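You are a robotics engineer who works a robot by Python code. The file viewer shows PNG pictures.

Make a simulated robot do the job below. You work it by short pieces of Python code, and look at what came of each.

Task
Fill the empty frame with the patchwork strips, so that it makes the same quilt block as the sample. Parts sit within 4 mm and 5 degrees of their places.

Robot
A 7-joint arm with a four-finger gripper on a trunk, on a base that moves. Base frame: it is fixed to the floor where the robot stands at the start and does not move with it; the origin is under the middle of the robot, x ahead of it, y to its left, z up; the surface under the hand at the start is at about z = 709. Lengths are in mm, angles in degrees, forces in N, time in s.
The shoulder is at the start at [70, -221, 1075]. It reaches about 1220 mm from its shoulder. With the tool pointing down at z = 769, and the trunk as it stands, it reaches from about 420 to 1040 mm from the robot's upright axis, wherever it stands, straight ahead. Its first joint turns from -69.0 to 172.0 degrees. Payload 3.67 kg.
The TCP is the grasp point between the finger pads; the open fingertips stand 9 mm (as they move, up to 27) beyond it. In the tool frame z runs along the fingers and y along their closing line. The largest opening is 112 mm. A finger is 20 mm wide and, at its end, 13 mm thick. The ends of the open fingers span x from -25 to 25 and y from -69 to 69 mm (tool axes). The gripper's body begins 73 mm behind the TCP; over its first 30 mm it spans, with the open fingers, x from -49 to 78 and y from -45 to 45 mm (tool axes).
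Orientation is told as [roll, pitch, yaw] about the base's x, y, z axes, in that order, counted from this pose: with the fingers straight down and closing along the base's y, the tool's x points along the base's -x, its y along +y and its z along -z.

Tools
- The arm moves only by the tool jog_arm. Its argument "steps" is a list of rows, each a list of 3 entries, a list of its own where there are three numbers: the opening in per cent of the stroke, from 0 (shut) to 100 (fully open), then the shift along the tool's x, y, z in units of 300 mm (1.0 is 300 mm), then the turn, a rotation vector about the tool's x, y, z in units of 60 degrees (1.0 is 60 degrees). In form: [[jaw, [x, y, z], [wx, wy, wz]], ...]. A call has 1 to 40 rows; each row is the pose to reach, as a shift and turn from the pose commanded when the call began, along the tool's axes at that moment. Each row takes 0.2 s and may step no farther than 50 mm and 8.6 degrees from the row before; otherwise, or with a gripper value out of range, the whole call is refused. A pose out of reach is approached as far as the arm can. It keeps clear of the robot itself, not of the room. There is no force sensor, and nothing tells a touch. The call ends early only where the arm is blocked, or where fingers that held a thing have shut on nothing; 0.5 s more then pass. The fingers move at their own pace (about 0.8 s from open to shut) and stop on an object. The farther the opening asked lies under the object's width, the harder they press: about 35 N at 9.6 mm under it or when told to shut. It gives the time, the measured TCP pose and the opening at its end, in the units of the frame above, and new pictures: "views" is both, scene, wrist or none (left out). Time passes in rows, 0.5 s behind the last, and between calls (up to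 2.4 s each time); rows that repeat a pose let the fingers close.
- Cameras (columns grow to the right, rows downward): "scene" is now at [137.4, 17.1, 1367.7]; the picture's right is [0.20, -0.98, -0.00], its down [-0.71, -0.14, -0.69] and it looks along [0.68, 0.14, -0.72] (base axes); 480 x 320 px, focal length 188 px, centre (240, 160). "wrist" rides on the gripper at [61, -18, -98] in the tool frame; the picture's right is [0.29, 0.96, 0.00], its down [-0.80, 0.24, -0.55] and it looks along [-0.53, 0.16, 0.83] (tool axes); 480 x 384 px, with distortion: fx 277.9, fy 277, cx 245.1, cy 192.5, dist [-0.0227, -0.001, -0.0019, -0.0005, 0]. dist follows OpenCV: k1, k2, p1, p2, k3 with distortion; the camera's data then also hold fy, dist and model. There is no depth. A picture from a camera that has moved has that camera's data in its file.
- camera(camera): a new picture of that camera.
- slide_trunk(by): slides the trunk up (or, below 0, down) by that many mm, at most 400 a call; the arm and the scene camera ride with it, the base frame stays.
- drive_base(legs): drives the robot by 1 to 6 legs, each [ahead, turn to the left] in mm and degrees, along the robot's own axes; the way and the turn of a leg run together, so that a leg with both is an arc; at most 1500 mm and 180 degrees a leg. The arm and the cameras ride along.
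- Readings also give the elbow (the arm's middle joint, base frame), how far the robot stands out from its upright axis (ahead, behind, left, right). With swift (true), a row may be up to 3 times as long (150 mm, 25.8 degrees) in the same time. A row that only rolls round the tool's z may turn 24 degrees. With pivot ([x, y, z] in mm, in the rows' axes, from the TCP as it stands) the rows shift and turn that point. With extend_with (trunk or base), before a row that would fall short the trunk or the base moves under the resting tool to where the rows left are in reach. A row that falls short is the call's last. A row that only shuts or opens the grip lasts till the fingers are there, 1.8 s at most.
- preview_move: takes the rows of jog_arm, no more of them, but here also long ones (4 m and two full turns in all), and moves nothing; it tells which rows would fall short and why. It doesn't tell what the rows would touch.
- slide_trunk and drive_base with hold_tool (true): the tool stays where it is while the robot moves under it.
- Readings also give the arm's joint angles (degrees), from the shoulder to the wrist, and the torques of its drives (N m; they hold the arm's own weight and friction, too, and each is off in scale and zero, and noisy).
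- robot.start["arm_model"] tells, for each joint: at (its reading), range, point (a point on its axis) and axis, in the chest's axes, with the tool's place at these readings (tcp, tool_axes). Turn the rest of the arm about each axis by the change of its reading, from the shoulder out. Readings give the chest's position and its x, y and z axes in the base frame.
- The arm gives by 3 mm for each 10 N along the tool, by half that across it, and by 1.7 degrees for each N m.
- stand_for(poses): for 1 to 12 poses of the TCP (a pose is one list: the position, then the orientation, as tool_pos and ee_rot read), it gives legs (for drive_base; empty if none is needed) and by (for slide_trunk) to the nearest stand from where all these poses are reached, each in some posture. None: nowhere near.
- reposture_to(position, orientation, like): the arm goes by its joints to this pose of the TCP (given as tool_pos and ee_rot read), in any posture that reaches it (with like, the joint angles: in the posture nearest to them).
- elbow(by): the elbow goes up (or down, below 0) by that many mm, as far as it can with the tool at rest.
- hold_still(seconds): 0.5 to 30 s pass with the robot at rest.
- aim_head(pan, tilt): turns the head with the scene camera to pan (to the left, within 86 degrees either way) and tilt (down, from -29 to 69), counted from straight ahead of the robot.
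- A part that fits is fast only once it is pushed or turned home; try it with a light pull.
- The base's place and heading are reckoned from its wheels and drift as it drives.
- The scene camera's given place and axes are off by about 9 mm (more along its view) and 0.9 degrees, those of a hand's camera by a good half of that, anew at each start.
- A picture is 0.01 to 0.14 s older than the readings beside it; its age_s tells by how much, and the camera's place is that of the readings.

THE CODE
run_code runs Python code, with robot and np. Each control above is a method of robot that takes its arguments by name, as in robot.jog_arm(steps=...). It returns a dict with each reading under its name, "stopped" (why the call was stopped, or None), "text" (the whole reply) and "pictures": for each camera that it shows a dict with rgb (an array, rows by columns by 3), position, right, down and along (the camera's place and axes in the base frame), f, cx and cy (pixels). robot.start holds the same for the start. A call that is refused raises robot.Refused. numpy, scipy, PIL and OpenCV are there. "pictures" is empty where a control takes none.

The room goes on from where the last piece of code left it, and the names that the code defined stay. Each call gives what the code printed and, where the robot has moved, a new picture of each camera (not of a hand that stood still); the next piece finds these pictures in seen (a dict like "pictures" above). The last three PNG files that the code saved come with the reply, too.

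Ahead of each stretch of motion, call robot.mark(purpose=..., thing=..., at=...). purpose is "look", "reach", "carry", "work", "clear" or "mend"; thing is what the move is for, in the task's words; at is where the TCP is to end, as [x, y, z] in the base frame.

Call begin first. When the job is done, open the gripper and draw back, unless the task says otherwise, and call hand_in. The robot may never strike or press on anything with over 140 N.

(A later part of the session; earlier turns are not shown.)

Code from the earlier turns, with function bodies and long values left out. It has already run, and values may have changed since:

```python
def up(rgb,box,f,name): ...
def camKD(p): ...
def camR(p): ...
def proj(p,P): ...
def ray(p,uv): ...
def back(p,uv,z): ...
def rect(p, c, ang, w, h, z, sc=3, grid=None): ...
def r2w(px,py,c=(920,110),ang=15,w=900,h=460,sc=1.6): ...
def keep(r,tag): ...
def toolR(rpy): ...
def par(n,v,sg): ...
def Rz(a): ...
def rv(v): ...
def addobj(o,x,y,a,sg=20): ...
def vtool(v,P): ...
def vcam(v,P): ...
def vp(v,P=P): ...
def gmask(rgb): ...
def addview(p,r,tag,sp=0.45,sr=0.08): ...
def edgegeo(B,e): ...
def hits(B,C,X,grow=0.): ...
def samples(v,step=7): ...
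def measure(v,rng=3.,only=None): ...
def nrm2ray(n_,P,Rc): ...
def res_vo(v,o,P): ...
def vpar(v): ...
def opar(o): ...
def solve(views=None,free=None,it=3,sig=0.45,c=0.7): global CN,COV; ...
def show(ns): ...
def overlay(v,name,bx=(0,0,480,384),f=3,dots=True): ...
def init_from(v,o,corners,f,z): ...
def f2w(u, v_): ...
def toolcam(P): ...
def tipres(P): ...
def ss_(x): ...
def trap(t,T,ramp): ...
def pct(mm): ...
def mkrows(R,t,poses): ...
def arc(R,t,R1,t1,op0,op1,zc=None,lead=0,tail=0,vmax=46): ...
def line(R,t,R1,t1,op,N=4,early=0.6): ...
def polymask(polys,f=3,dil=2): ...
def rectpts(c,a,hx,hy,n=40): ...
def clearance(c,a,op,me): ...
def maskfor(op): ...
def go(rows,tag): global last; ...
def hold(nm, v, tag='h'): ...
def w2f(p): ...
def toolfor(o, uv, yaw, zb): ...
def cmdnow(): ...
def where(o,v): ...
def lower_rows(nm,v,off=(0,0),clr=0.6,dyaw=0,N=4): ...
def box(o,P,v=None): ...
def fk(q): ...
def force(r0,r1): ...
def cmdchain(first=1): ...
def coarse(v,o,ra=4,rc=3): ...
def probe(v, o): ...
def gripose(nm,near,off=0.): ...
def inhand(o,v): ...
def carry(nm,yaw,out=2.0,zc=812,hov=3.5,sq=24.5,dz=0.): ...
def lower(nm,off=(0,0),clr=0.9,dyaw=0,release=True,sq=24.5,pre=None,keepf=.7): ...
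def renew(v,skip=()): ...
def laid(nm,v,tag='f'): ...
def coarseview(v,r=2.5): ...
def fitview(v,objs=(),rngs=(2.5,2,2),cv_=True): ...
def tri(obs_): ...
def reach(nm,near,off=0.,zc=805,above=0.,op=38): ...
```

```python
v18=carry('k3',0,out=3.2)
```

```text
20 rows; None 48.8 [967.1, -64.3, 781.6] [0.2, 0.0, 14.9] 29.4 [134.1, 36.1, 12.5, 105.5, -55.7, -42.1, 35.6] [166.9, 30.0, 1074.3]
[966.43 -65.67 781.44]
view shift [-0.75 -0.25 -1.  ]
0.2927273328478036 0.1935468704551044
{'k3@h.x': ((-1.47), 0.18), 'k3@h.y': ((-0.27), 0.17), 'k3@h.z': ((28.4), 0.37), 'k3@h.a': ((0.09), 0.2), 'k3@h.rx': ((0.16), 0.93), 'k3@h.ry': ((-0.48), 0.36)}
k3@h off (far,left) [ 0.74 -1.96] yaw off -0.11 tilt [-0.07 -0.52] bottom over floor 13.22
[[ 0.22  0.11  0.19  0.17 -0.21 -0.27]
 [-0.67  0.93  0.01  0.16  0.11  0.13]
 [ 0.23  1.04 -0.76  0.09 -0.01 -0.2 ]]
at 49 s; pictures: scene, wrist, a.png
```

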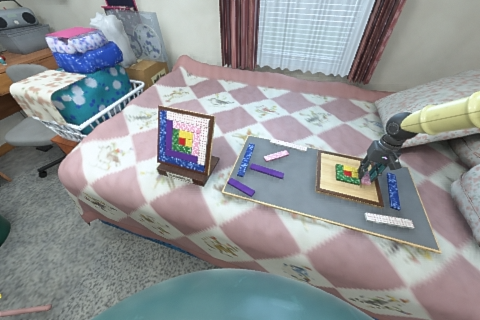

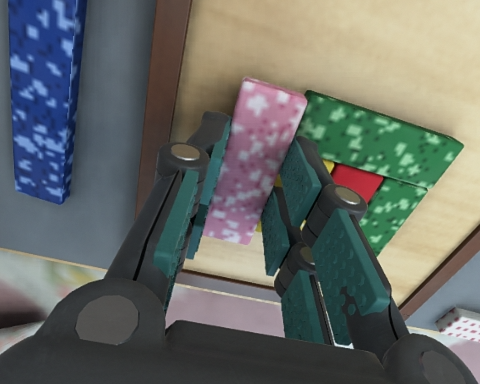

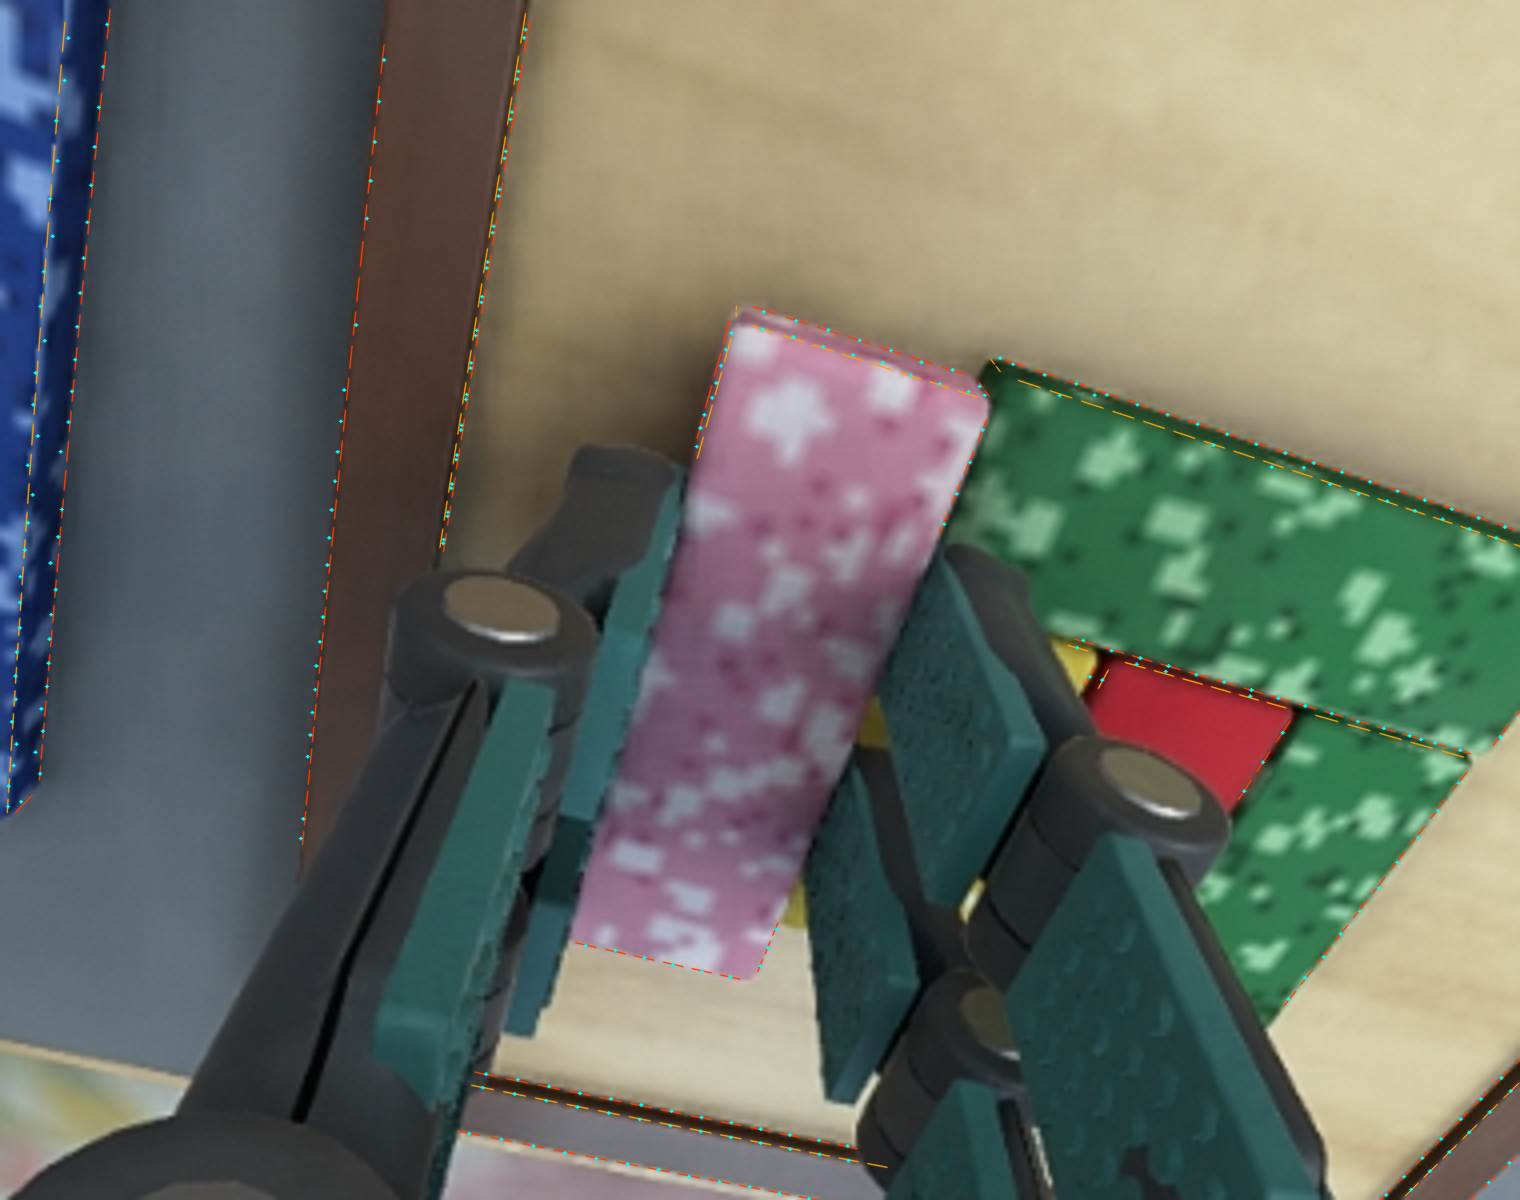

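```python
v19=lower('k3',off=(-0.1,1.1),keepf=.4)
```

```text
6 rows; None 50.3 [965.5, -63.1, 776.1] [0.2, 0.0, 14.9] 38.2 [133.7, 35.7, 12.4, 105.7, -55.8, -41.5, 36.0] [166.8, 29.9, 1074.3]
[965.09 -61.83 776.44] force [-0.6   0.05  1.6 ]
view shift [-0.75  0.5   0.  ]
view shift [0.   0.25 0.  ]
0.22766800320944403 0.19224940013588512
y1@fv19 off (far,left) [ 0.3  -0.49] yaw off -0.03 tilt [0. 0.] bottom over floor -0.0
y2@fv19 off (far,left) [ 0.44 -0.23] yaw off -0.16 tilt [0. 0.] bottom over floor -0.0
g2@fv19 off (far,left) [0.12 0.03] yaw off 0.1 tilt [0. 0.] bottom over floor -0.0
g3@fv19 off (far,left) [0.65 0.82] yaw off -0.19 tilt [0. 0.] bottom over floor -0.0
k3@f off (far,left) [-0.54  0.81] yaw off -0.1 tilt [0. 0.] bottom over floor -0.0
[[-0.74  0.94 -0.01  0.16  0.11  0.14]
 [ 0.25  1.02 -0.72  0.08 -0.02 -0.2 ]
 [-0.02  0.34 -0.71  0.11  0.06 -0.25]]
at 50 s; pictures: scene, wrist, a.png
```

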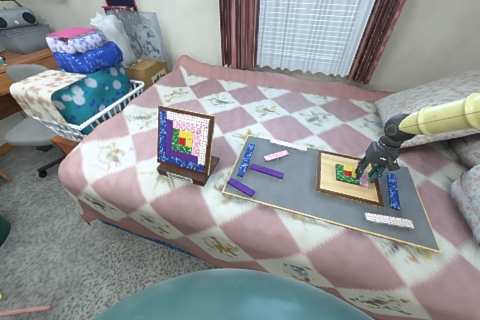

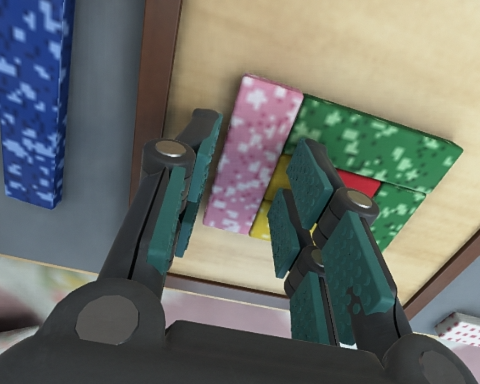

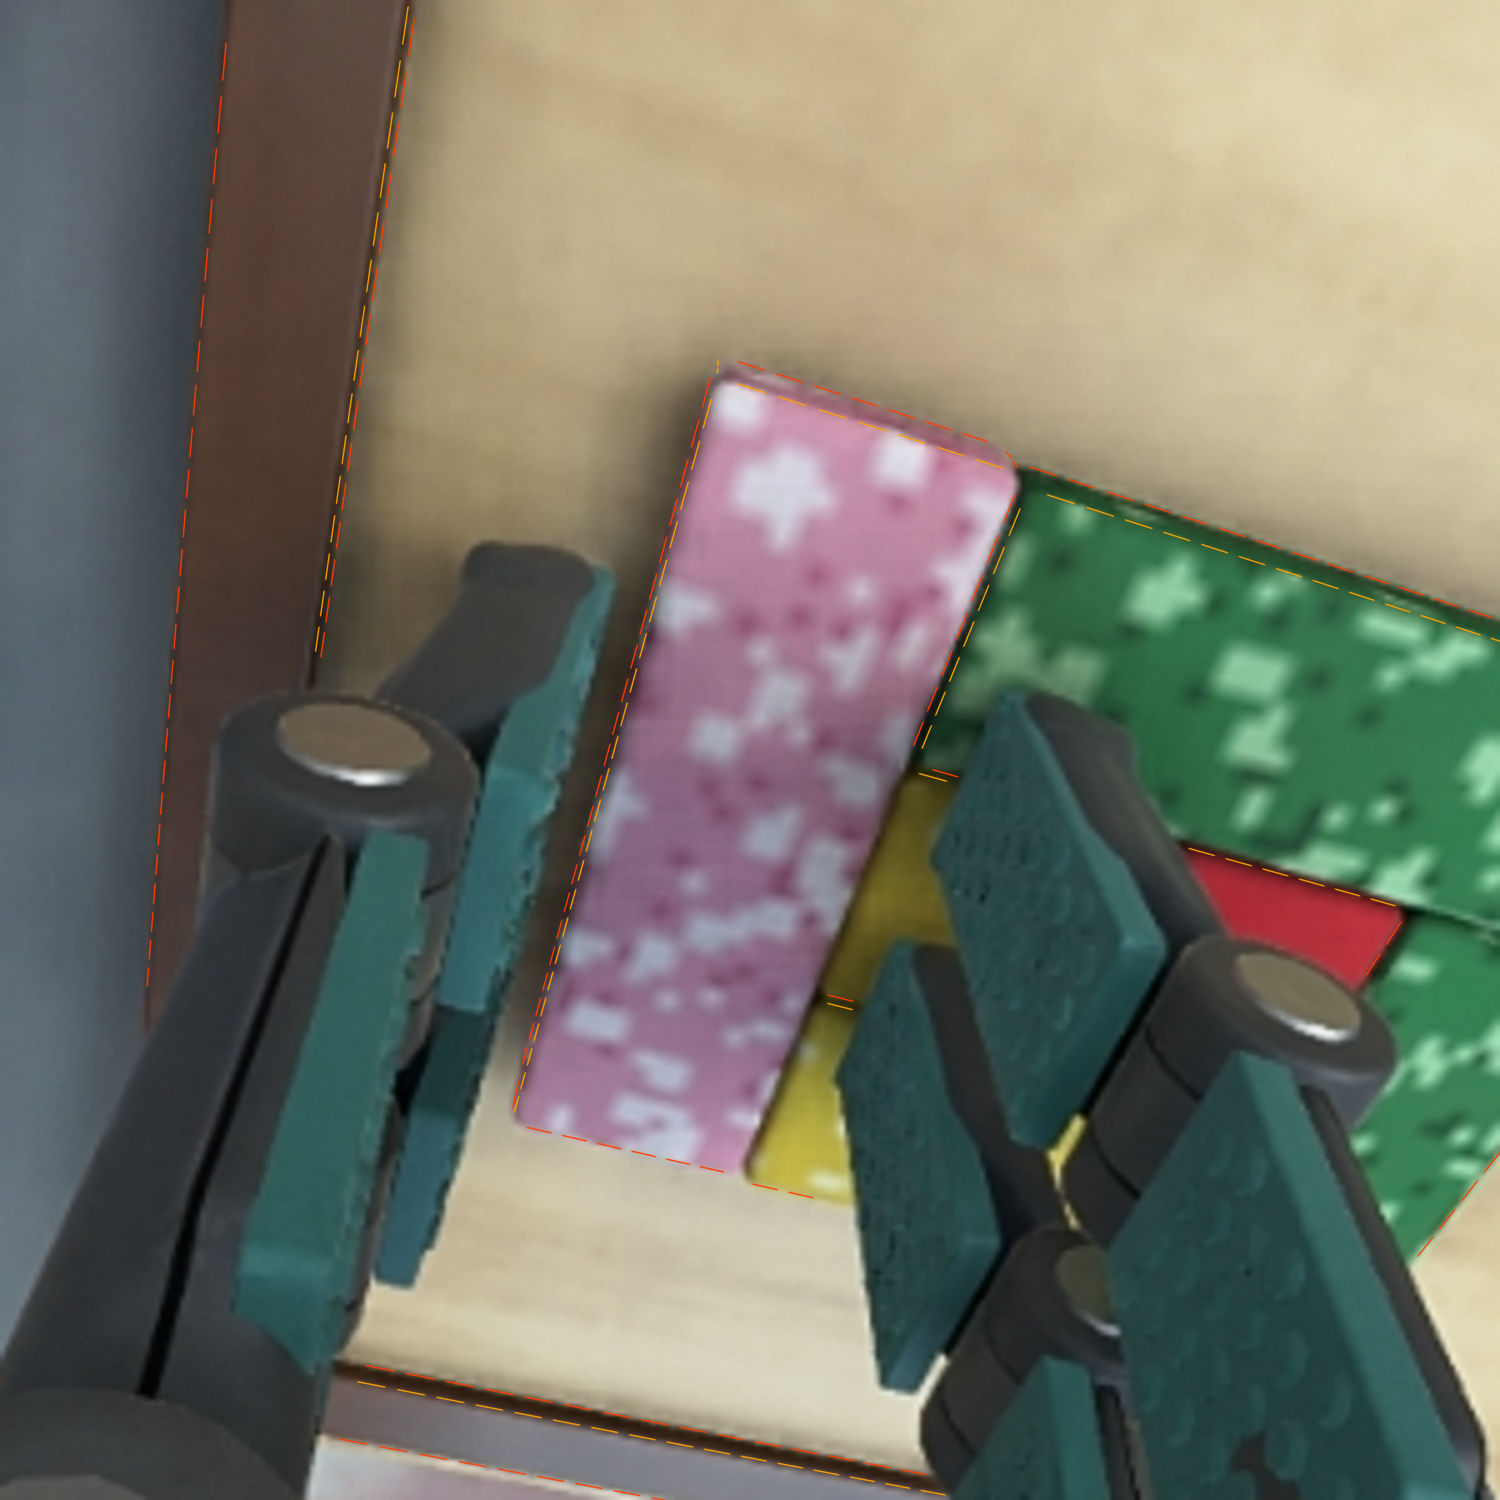

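```python
v20=reach('k4',-36)
```

```text
-35.43129534073162 [897.63 295.03 755.62] {}
15 rows; None 53.7 [899.2, 297.2, 754.5] [0.0, 0.1, -35.2] 38.2 [124.3, -0.6, 21.8, 92.9, -29.7, -37.2, 94.4] [166.9, 30.8, 1076.1]
[-0.5  0.   0.5] (np.float64(0.0), np.float64(0.0))
0.3344242074620103 0.19377331562779515
k4@t in tool [-0.85 -1.85 28.05] yaw -0.38 pad depth 3.76
[[ 0.24  0.93 -0.68  0.1  -0.01 -0.19]
 [-0.02  0.26 -0.67  0.12  0.07 -0.25]
 [ 0.21  1.48 -0.37 -0.08  0.16  0.23]]
at 54 s; pictures: scene, wrist, a.png
```

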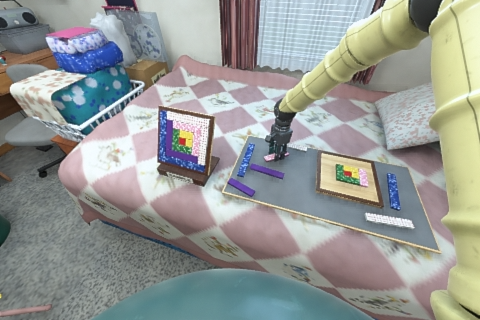

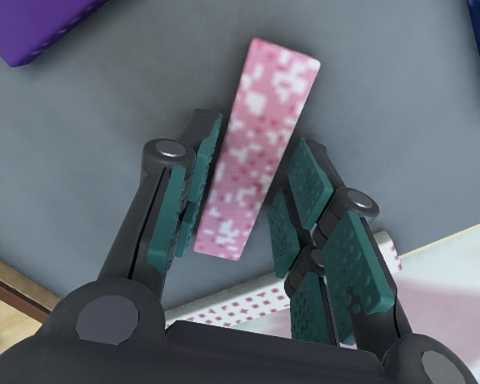

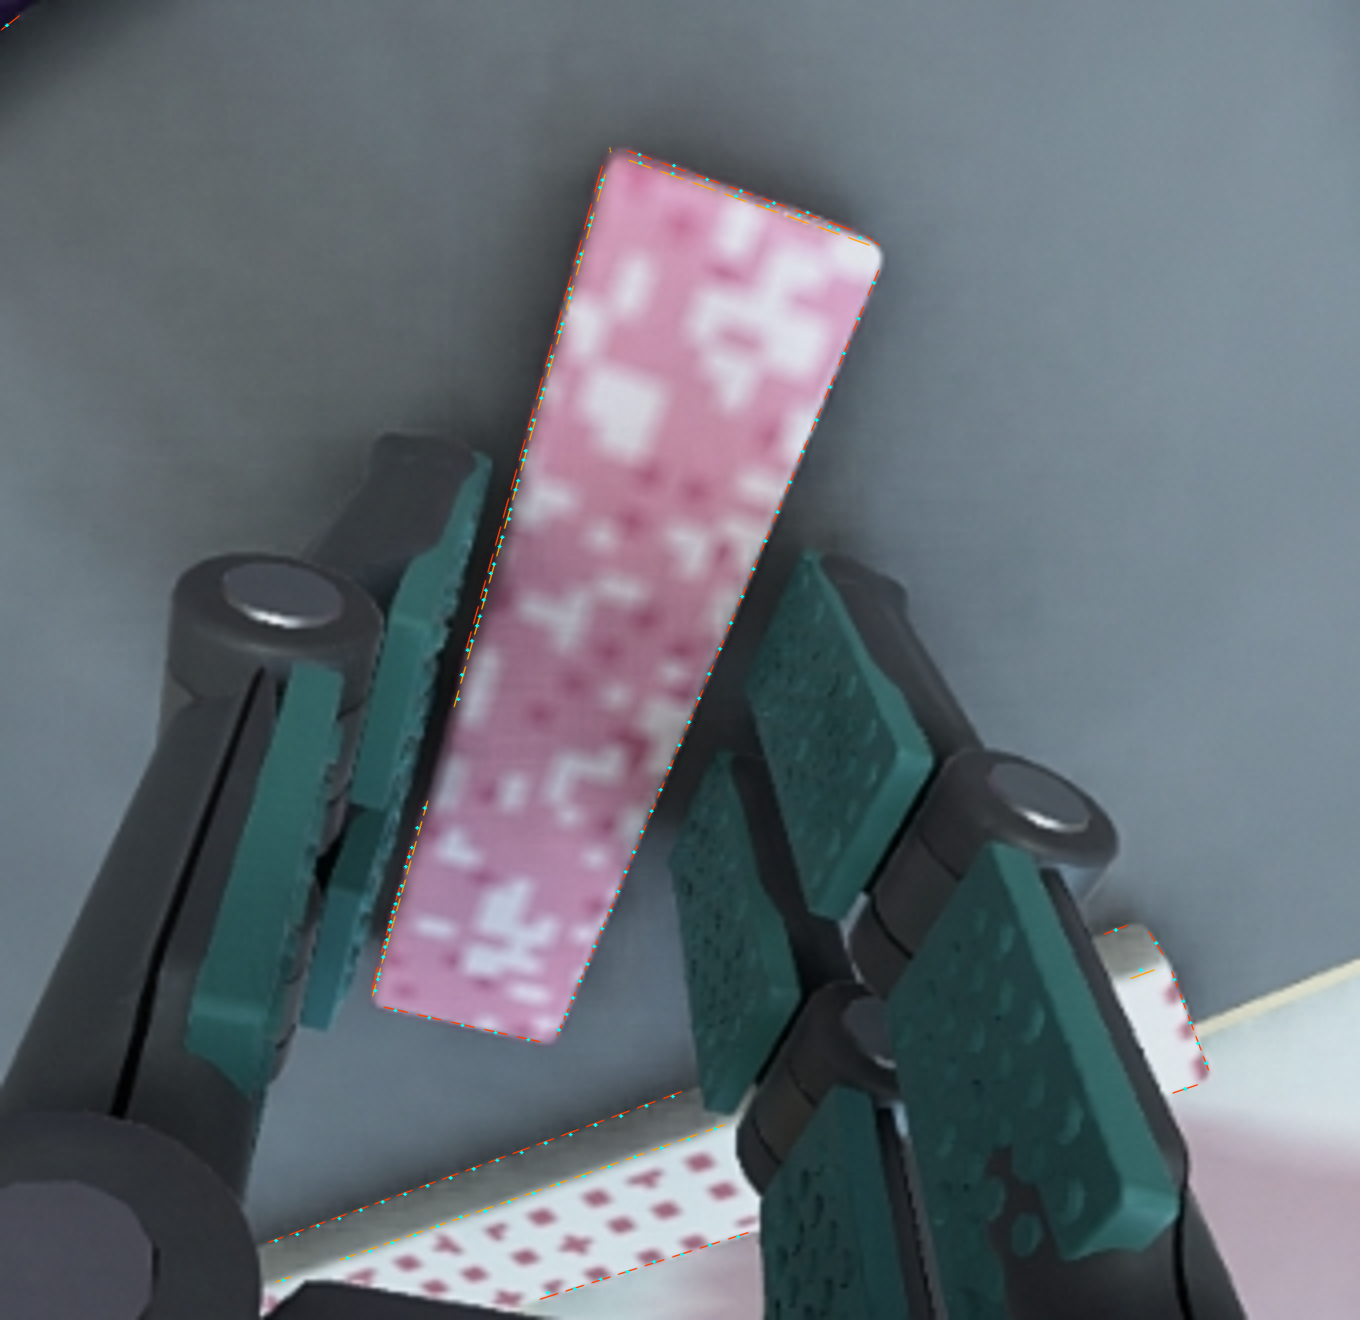

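```python
v21=carry('k4',-90,out=2.8)
```

```text
15 rows; None 57.4 [1016.7, -3.5, 781.5] [0.1, 0.0, -74.9] 29.8 [130.8, 17.4, 3.1, 96.3, -23.7, -35.9, 104.7] [166.7, 30.7, 1075.7]
[1015.89   -2.05  781.  ]
view shift [ 0.25 -1.   -1.  ]
0.3001142532209371 0.1938142130590482
{'k4@h.x': ((-0.95), 0.19), 'k4@h.y': ((-0.25), 0.15), 'k4@h.z': ((27.89), 0.36), 'k4@h.a': ((0.25), 0.16), 'k4@h.rx': ((-0.28), 0.86), 'k4@h.ry': ((-0.42), 0.37)}
k4@h off (far,left) [ 2.61 -1.45] yaw off 0.13 tilt [ 0.37 -0.47] bottom over floor 13.99
[[-0.35  0.28 -0.64  0.1   0.   -0.24]
 [ 0.16  1.5  -0.39 -0.07  0.17  0.23]
 [ 0.02 -1.3  -0.12 -0.02 -0.09 -0.11]]
at 57 s; pictures: scene, wrist, a.png
```

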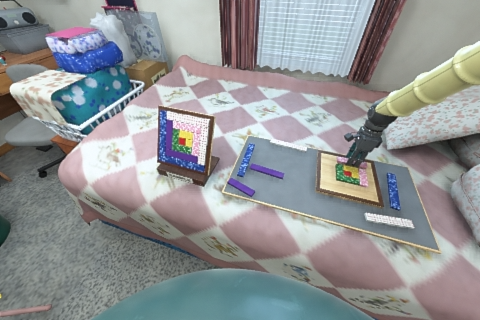

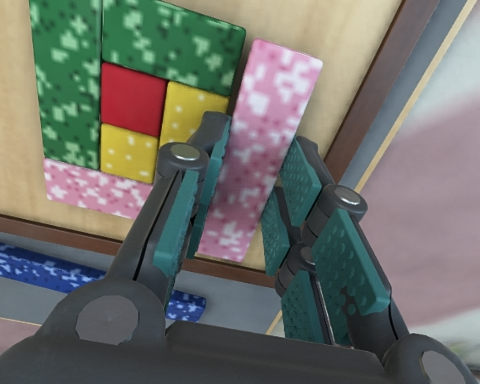

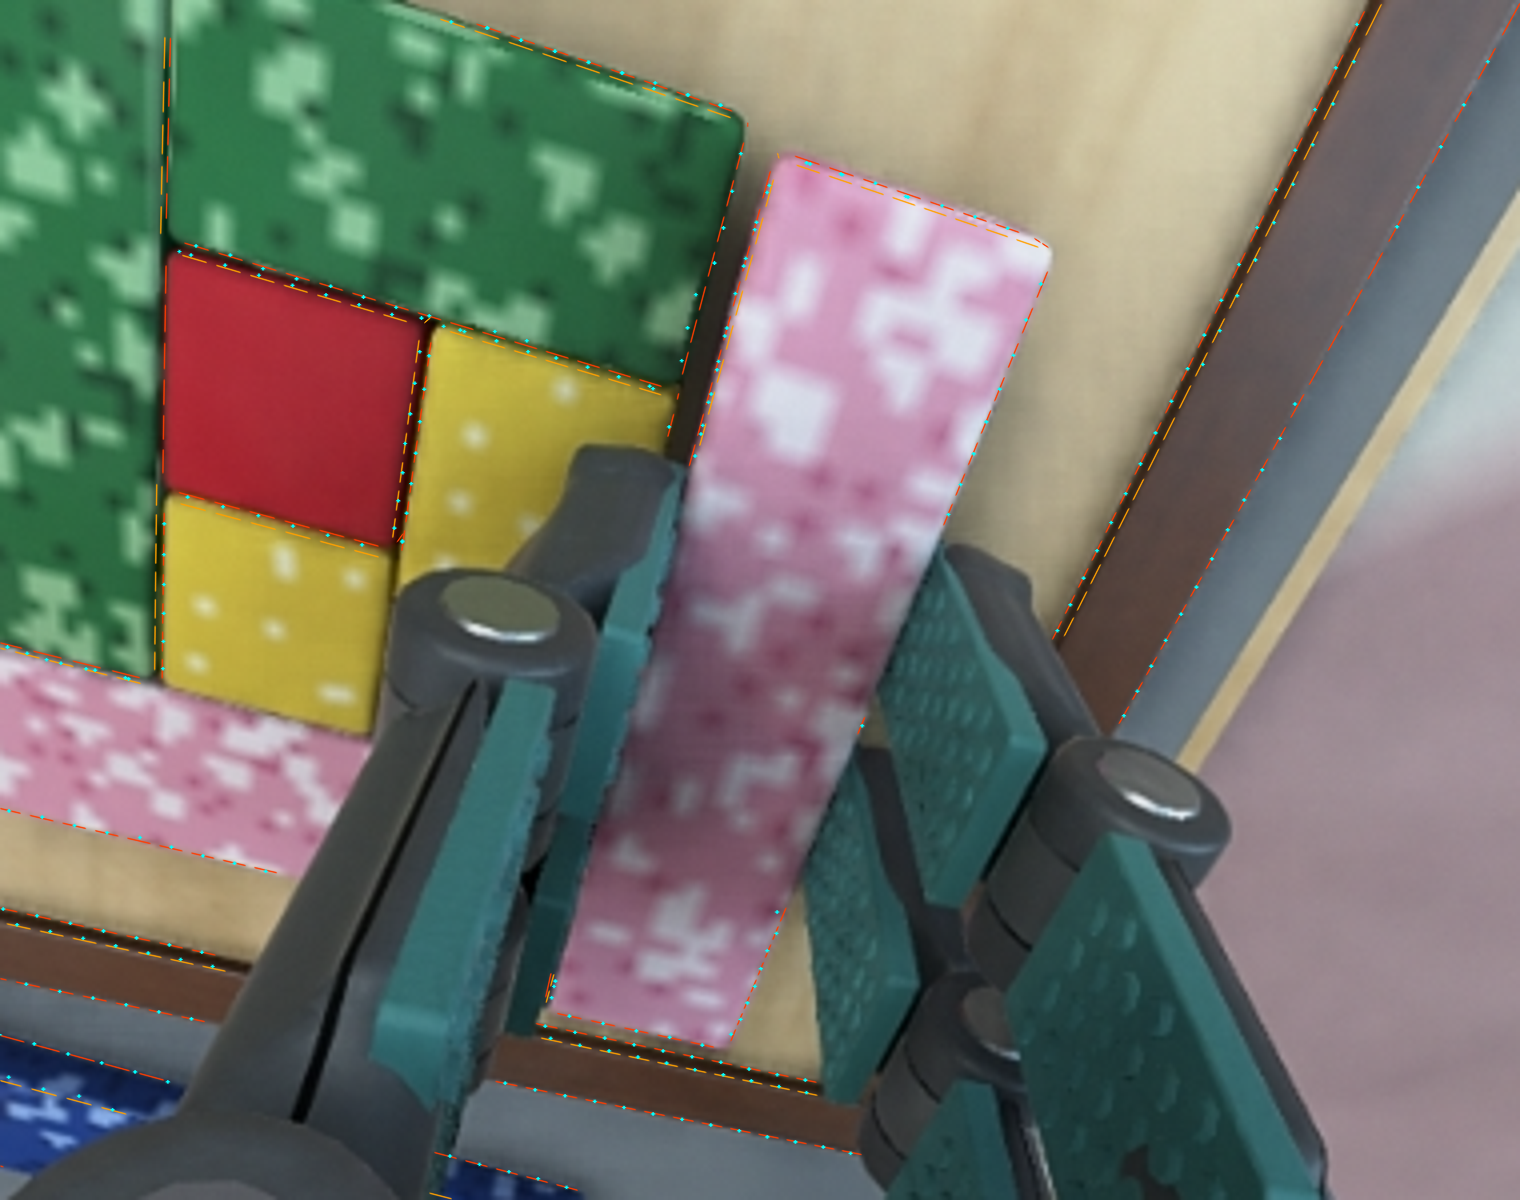

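```python
v22=lower('k4',off=(-1.3,0.2),keepf=.4,clr=1.1)
```

```text
6 rows; None 58.8 [1011.5, -3.1, 776.5] [0.0, 0.0, -74.9] 38.2 [130.6, 17.1, 2.9, 96.9, -23.5, -35.2, 104.9] [166.9, 30.6, 1075.7]
[1011.74   -2.81  776.6 ] force [ 0.03 -0.46  0.2 ]
view shift [ 0.75  0.   -0.5 ]
view shift [ 0.75  0.   -0.5 ]
0.2105217035341284 0.19409875528477122
y1@fv22 off (far,left) [ 0.02 -0.26] yaw off -0.05 tilt [0. 0.] bottom over floor -0.0
y2@fv22 off (far,left) [-0.27  0.26] yaw off 0.01 tilt [0. 0.] bottom over floor -0.0
g2@fv22 off (far,left) [-0.48 -0.09] yaw off 0.07 tilt [0. 0.] bottom over floor -0.0
g3@fv22 off (far,left) [-0.09  0.32] yaw off -0.08 tilt [0. 0.] bottom over floor -0.0
k3@fv22 off (far,left) [-0.97  0.71] yaw off -0.43 tilt [0. 0.] bottom over floor -0.0
k4@f off (far,left) [-0.63  1.46] yaw off -0.55 tilt [0. 0.] bottom over floor -0.0
[[ 0.18  1.5  -0.38 -0.08  0.17  0.23]
 [-0.01 -1.29 -0.11 -0.02 -0.09 -0.12]
 [ 0.02 -0.21 -0.28  0.06 -0.03  0.09]]
at 59 s; pictures: scene, wrist, a.png
```

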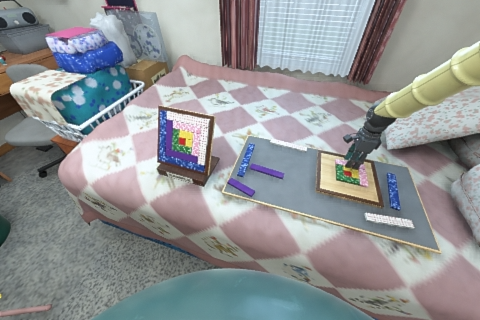

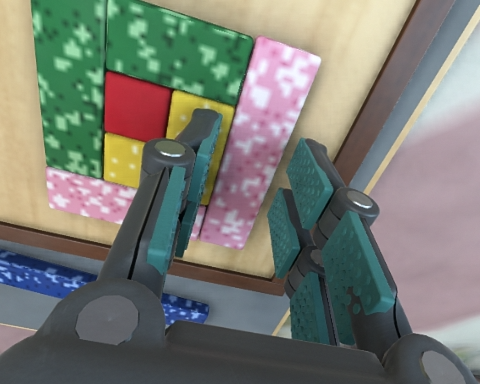

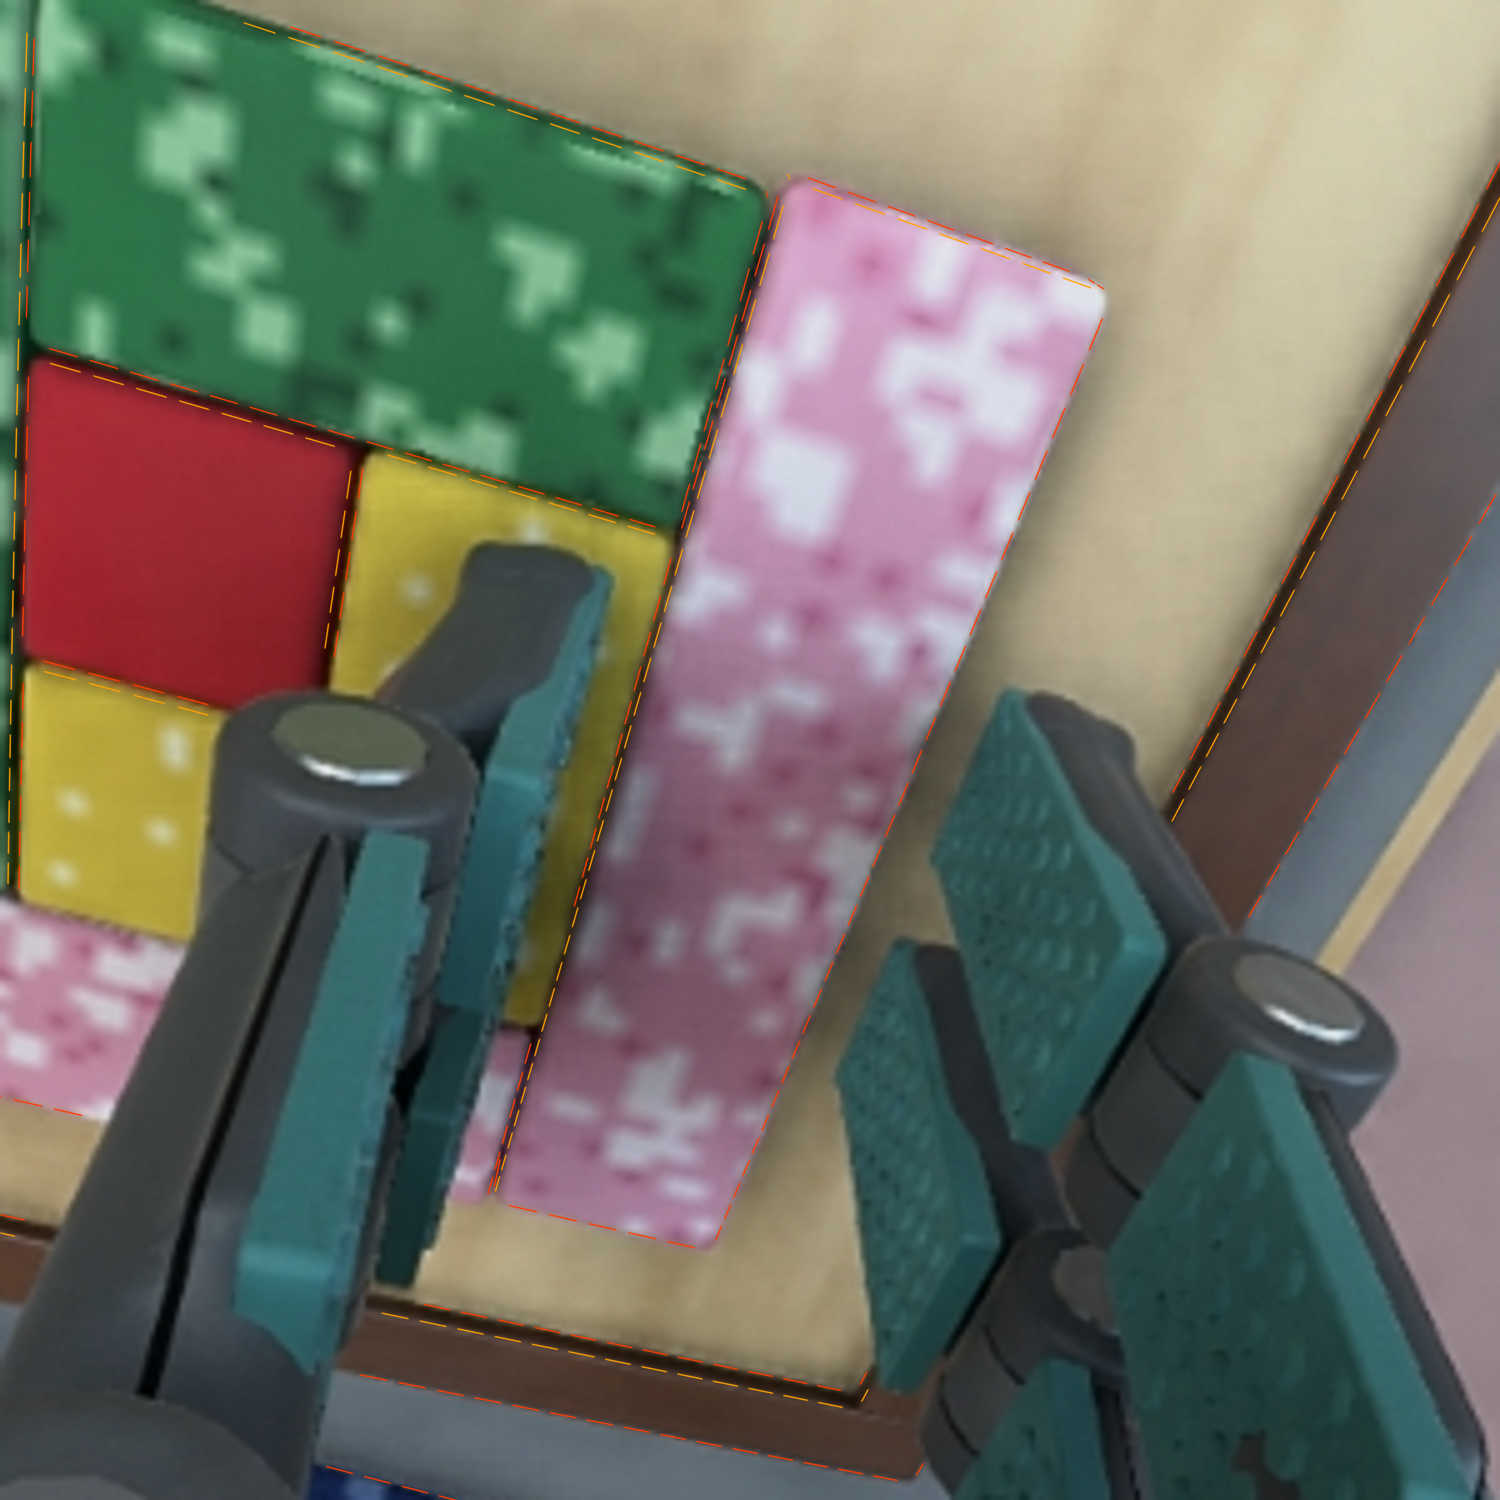

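```python
v23=reach('p5',-80)
```

```text
-80.03168812621882 [792.11 291.08 755.67] {}
15 rows; None 62.1 [791.0, 291.8, 754.8] [0.1, 0.1, -79.8] 38.2 [132.9, -11.9, 17.1, 106.5, -10.9, -25.8, 131.6] [165.8, 31.4, 1074.0]
[ 0.75 -0.5   0.5 ] (np.float64(-0.25), np.float64(0.25))
0.3257558353678029 0.1980198746048016
p5@t in tool [-0.65 -0.02 28.22] yaw -0.05 pad depth 3.56
[[ 0.04 -1.32 -0.12 -0.02 -0.08 -0.13]
 [ 0.05 -0.25 -0.28  0.06 -0.03  0.08]
 [-0.58  0.78 -0.27  0.06  0.    0.15]]
at 62 s; pictures: scene, wrist, a.png
```

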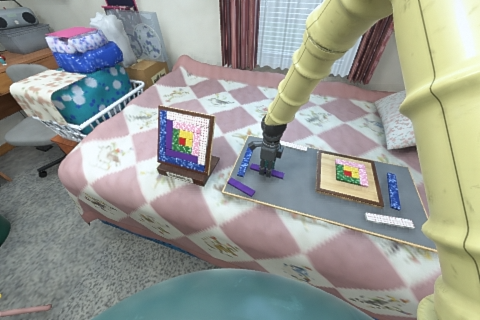

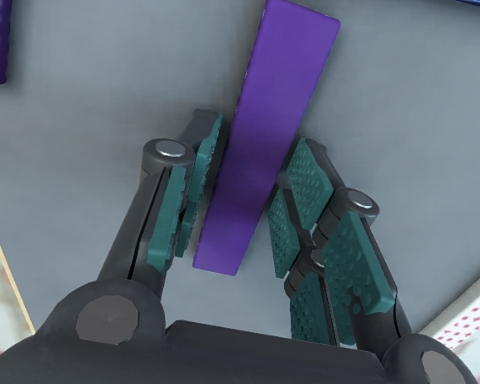

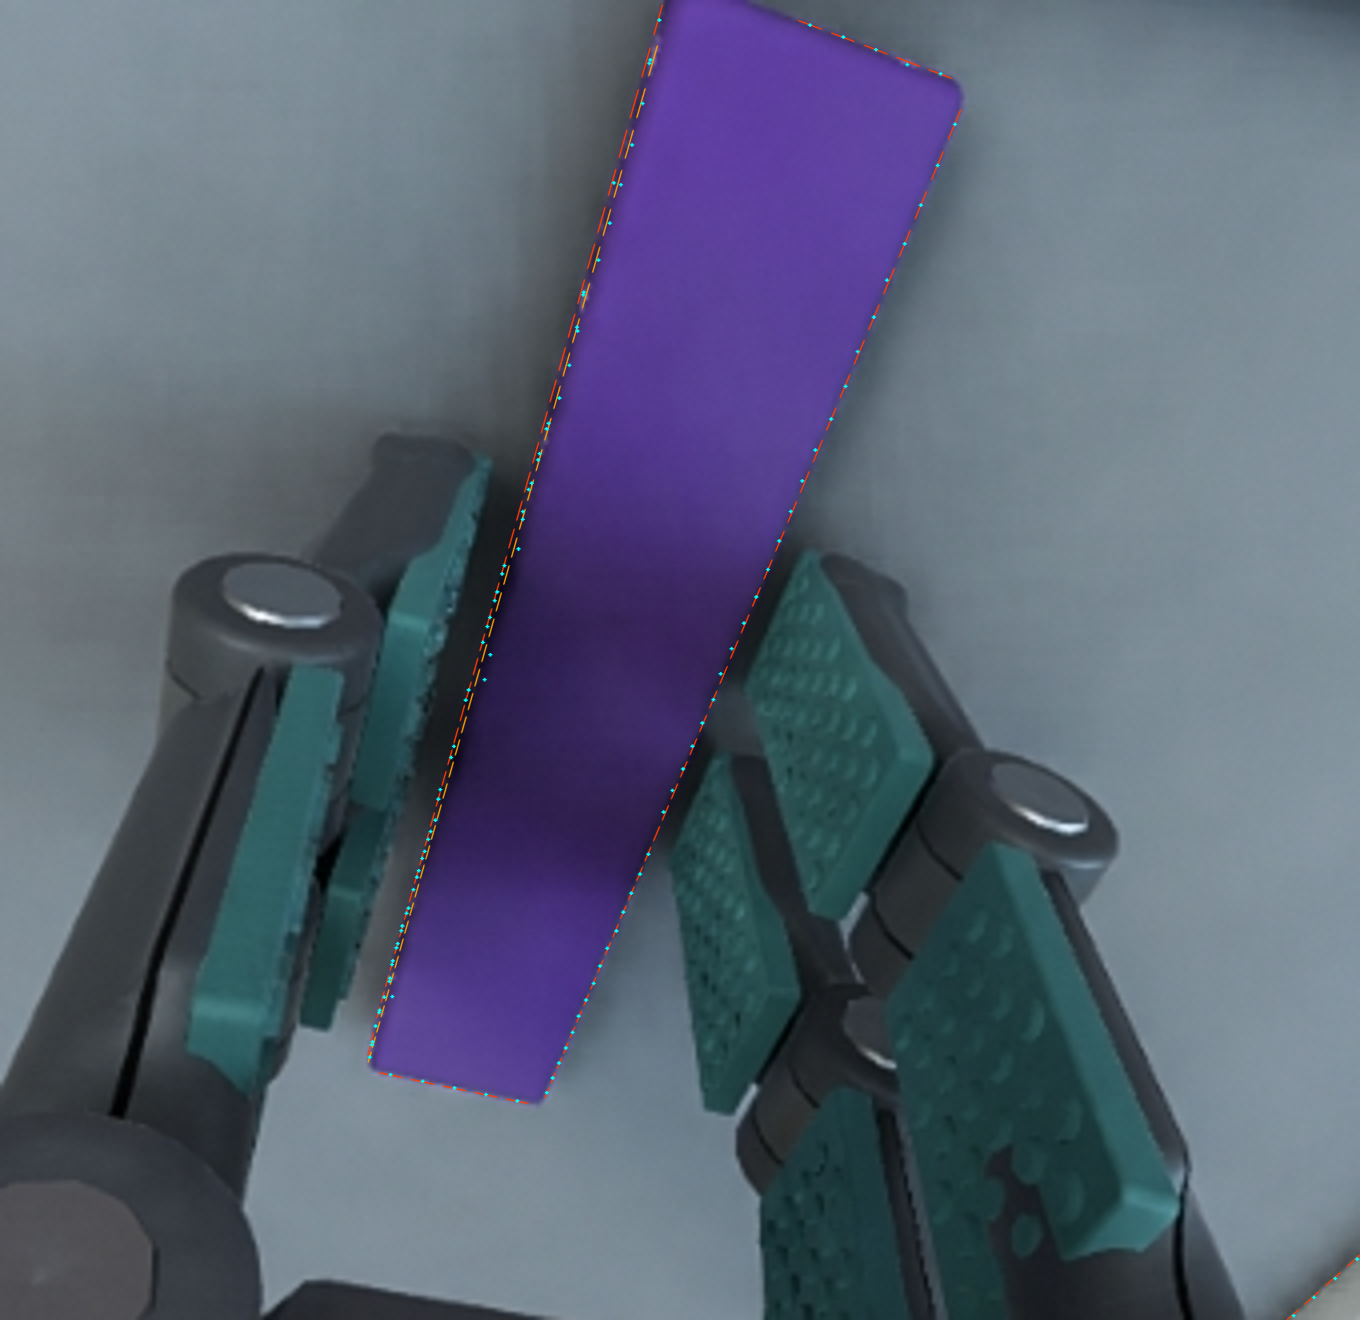

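```python
v24=carry('p5',-90,out=3.2)
```

```text
15 rows; None 65.7 [891.7, -21.0, 781.2] [0.0, -0.4, -75.1] 29.8 [138.4, 13.9, -1.1, 115.3, -24.9, -24.2, 109.5] [166.4, 30.8, 1074.2]
[890.63 -20.73 781.12]
view shift [0.25 0.25 0.5 ]
0.25250370057782023 0.19797996358940456
{'p5@h.x': ((-0.63), 0.14), 'p5@h.y': ((-0.34), 0.13), 'p5@h.z': ((27.96), 0.35), 'p5@h.a': ((-0.06), 0.11), 'p5@h.rx': ((-0.09), 0.86), 'p5@h.ry': ((-0.27), 0.3)}
p5@h off (far,left) [-2.66 -0.35] yaw off -0.33 tilt [ 0.05 -0.69] bottom over floor 14.51
[[ 0.1  -0.29 -0.32  0.07 -0.03  0.09]
 [-0.64  0.78 -0.24  0.07  0.    0.16]
 [ 0.45 -0.05  0.3  -0.41 -0.07 -0.25]]
at 66 s; pictures: scene, wrist, a.png
```

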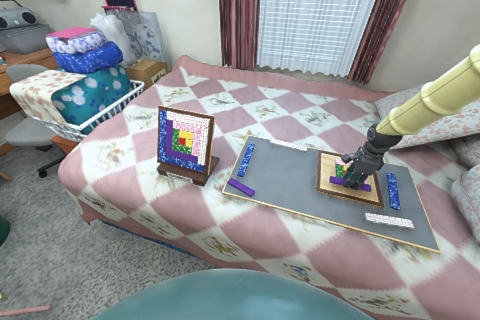

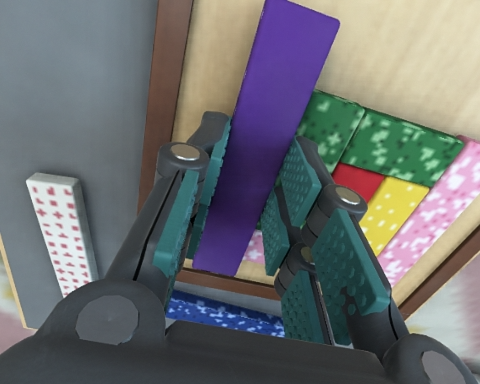

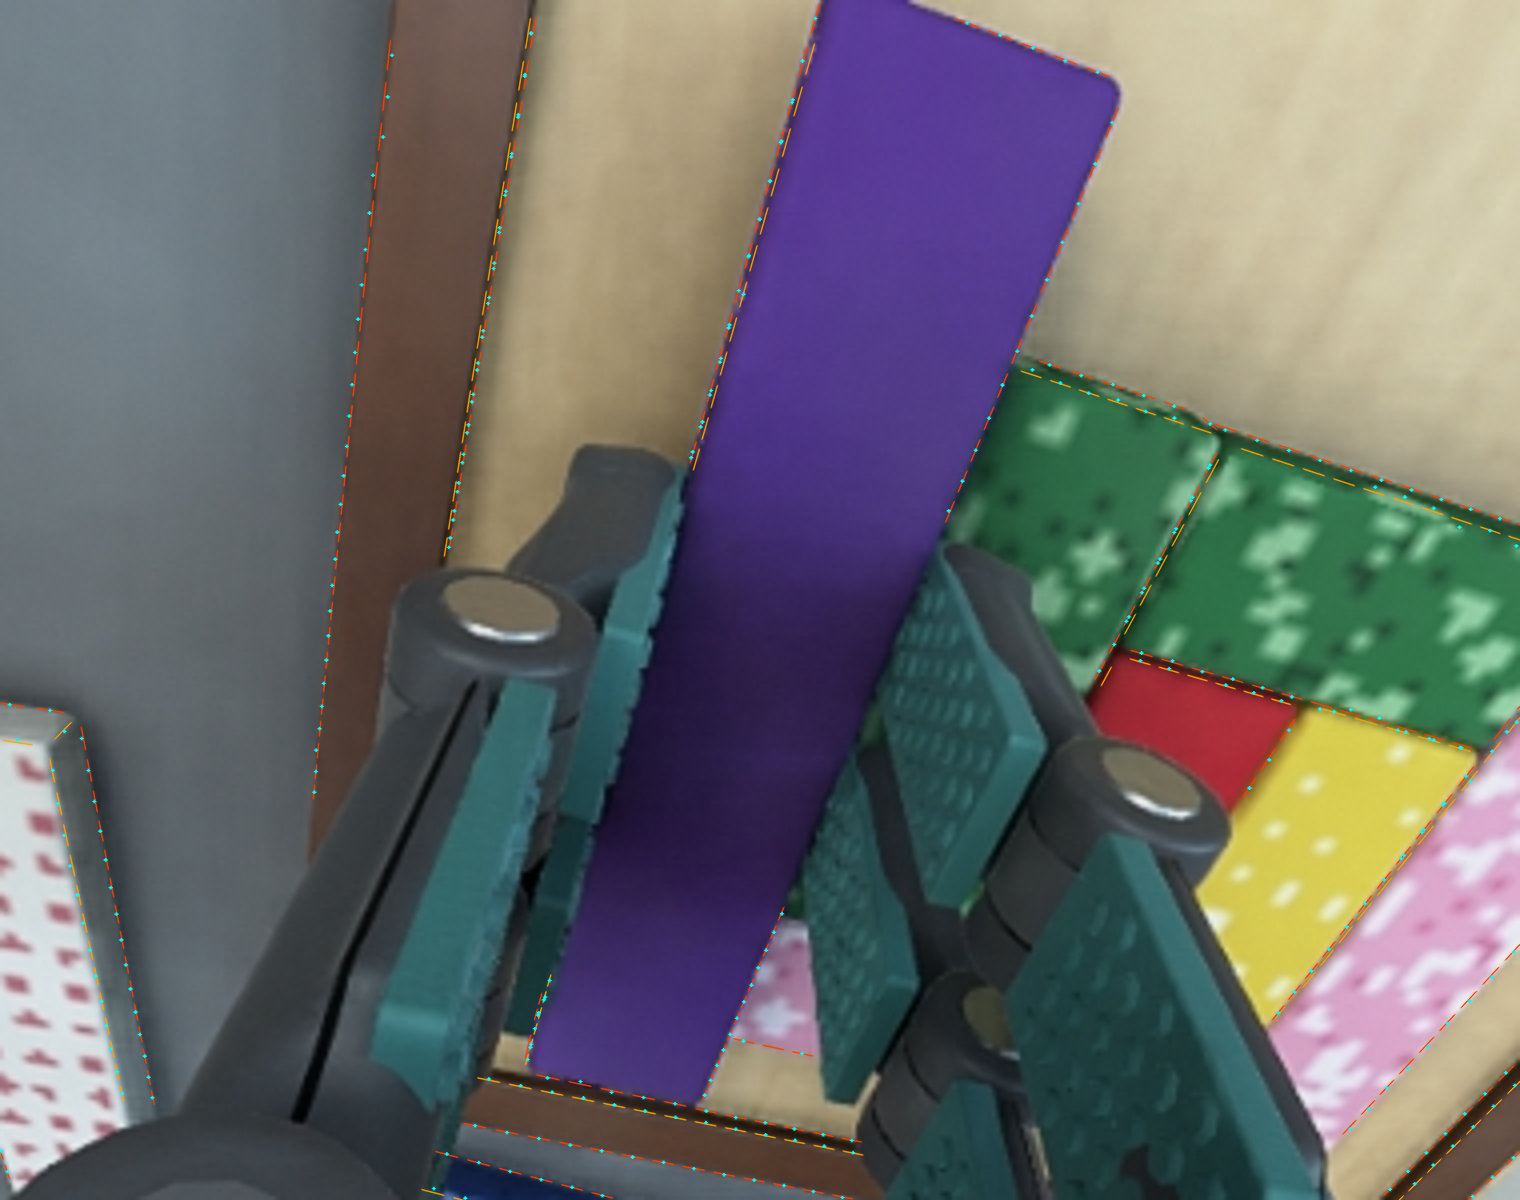

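```python
v25=lower('p5',off=(0.9,0.0),keepf=.3,clr=1.1)
```

```text
6 rows; None 67.1 [893.3, -21.2, 777.6] [0.4, -0.2, -74.6] 38.1 [137.9, 13.9, -1.1, 115.1, -25.0, -23.4, 109.0] [166.2, 30.8, 1074.2]
[894.45 -19.66 776.52] force [ 0.32 -0.23 -0.58]
view shift [ 0.5  0.5 -1. ]
view shift [ 0.5   0.25 -1.5 ]
0.18193410946060276 0.1960706692035899
y1@fv25 off (far,left) [ 0.18 -0.28] yaw off -0.06 tilt [0. 0.] bottom over floor -0.0
y2@fv25 off (far,left) [0.01 0.25] yaw off -0.12 tilt [0. 0.] bottom over floor -0.0
g2@fv25 off (far,left) [ 0.59 -0.42] yaw off -0.09 tilt [0. 0.] bottom over floor -0.0
g3@fv25 off (far,left) [0.36 0.35] yaw off -0.06 tilt [0. 0.] bottom over floor -0.0
k3@fv25 off (far,left) [-0.68  0.63] yaw off -0.38 tilt [0. 0.] bottom over floor -0.0
k4@fv25 off (far,left) [0.1  1.35] yaw off -0.44 tilt [0. 0.] bottom over floor -0.0
p5@f off (far,left) [0.03 0.01] yaw off -0.31 tilt [0. 0.] bottom over floor -0.0
[[-0.62  0.8  -0.2   0.07  0.01  0.16]
 [ 0.48 -0.05  0.33 -0.41 -0.06 -0.26]
 [-0.61 -0.27 -0.14 -0.04 -0.34  0.03]]
at 67 s; pictures: scene, wrist, a.png
```

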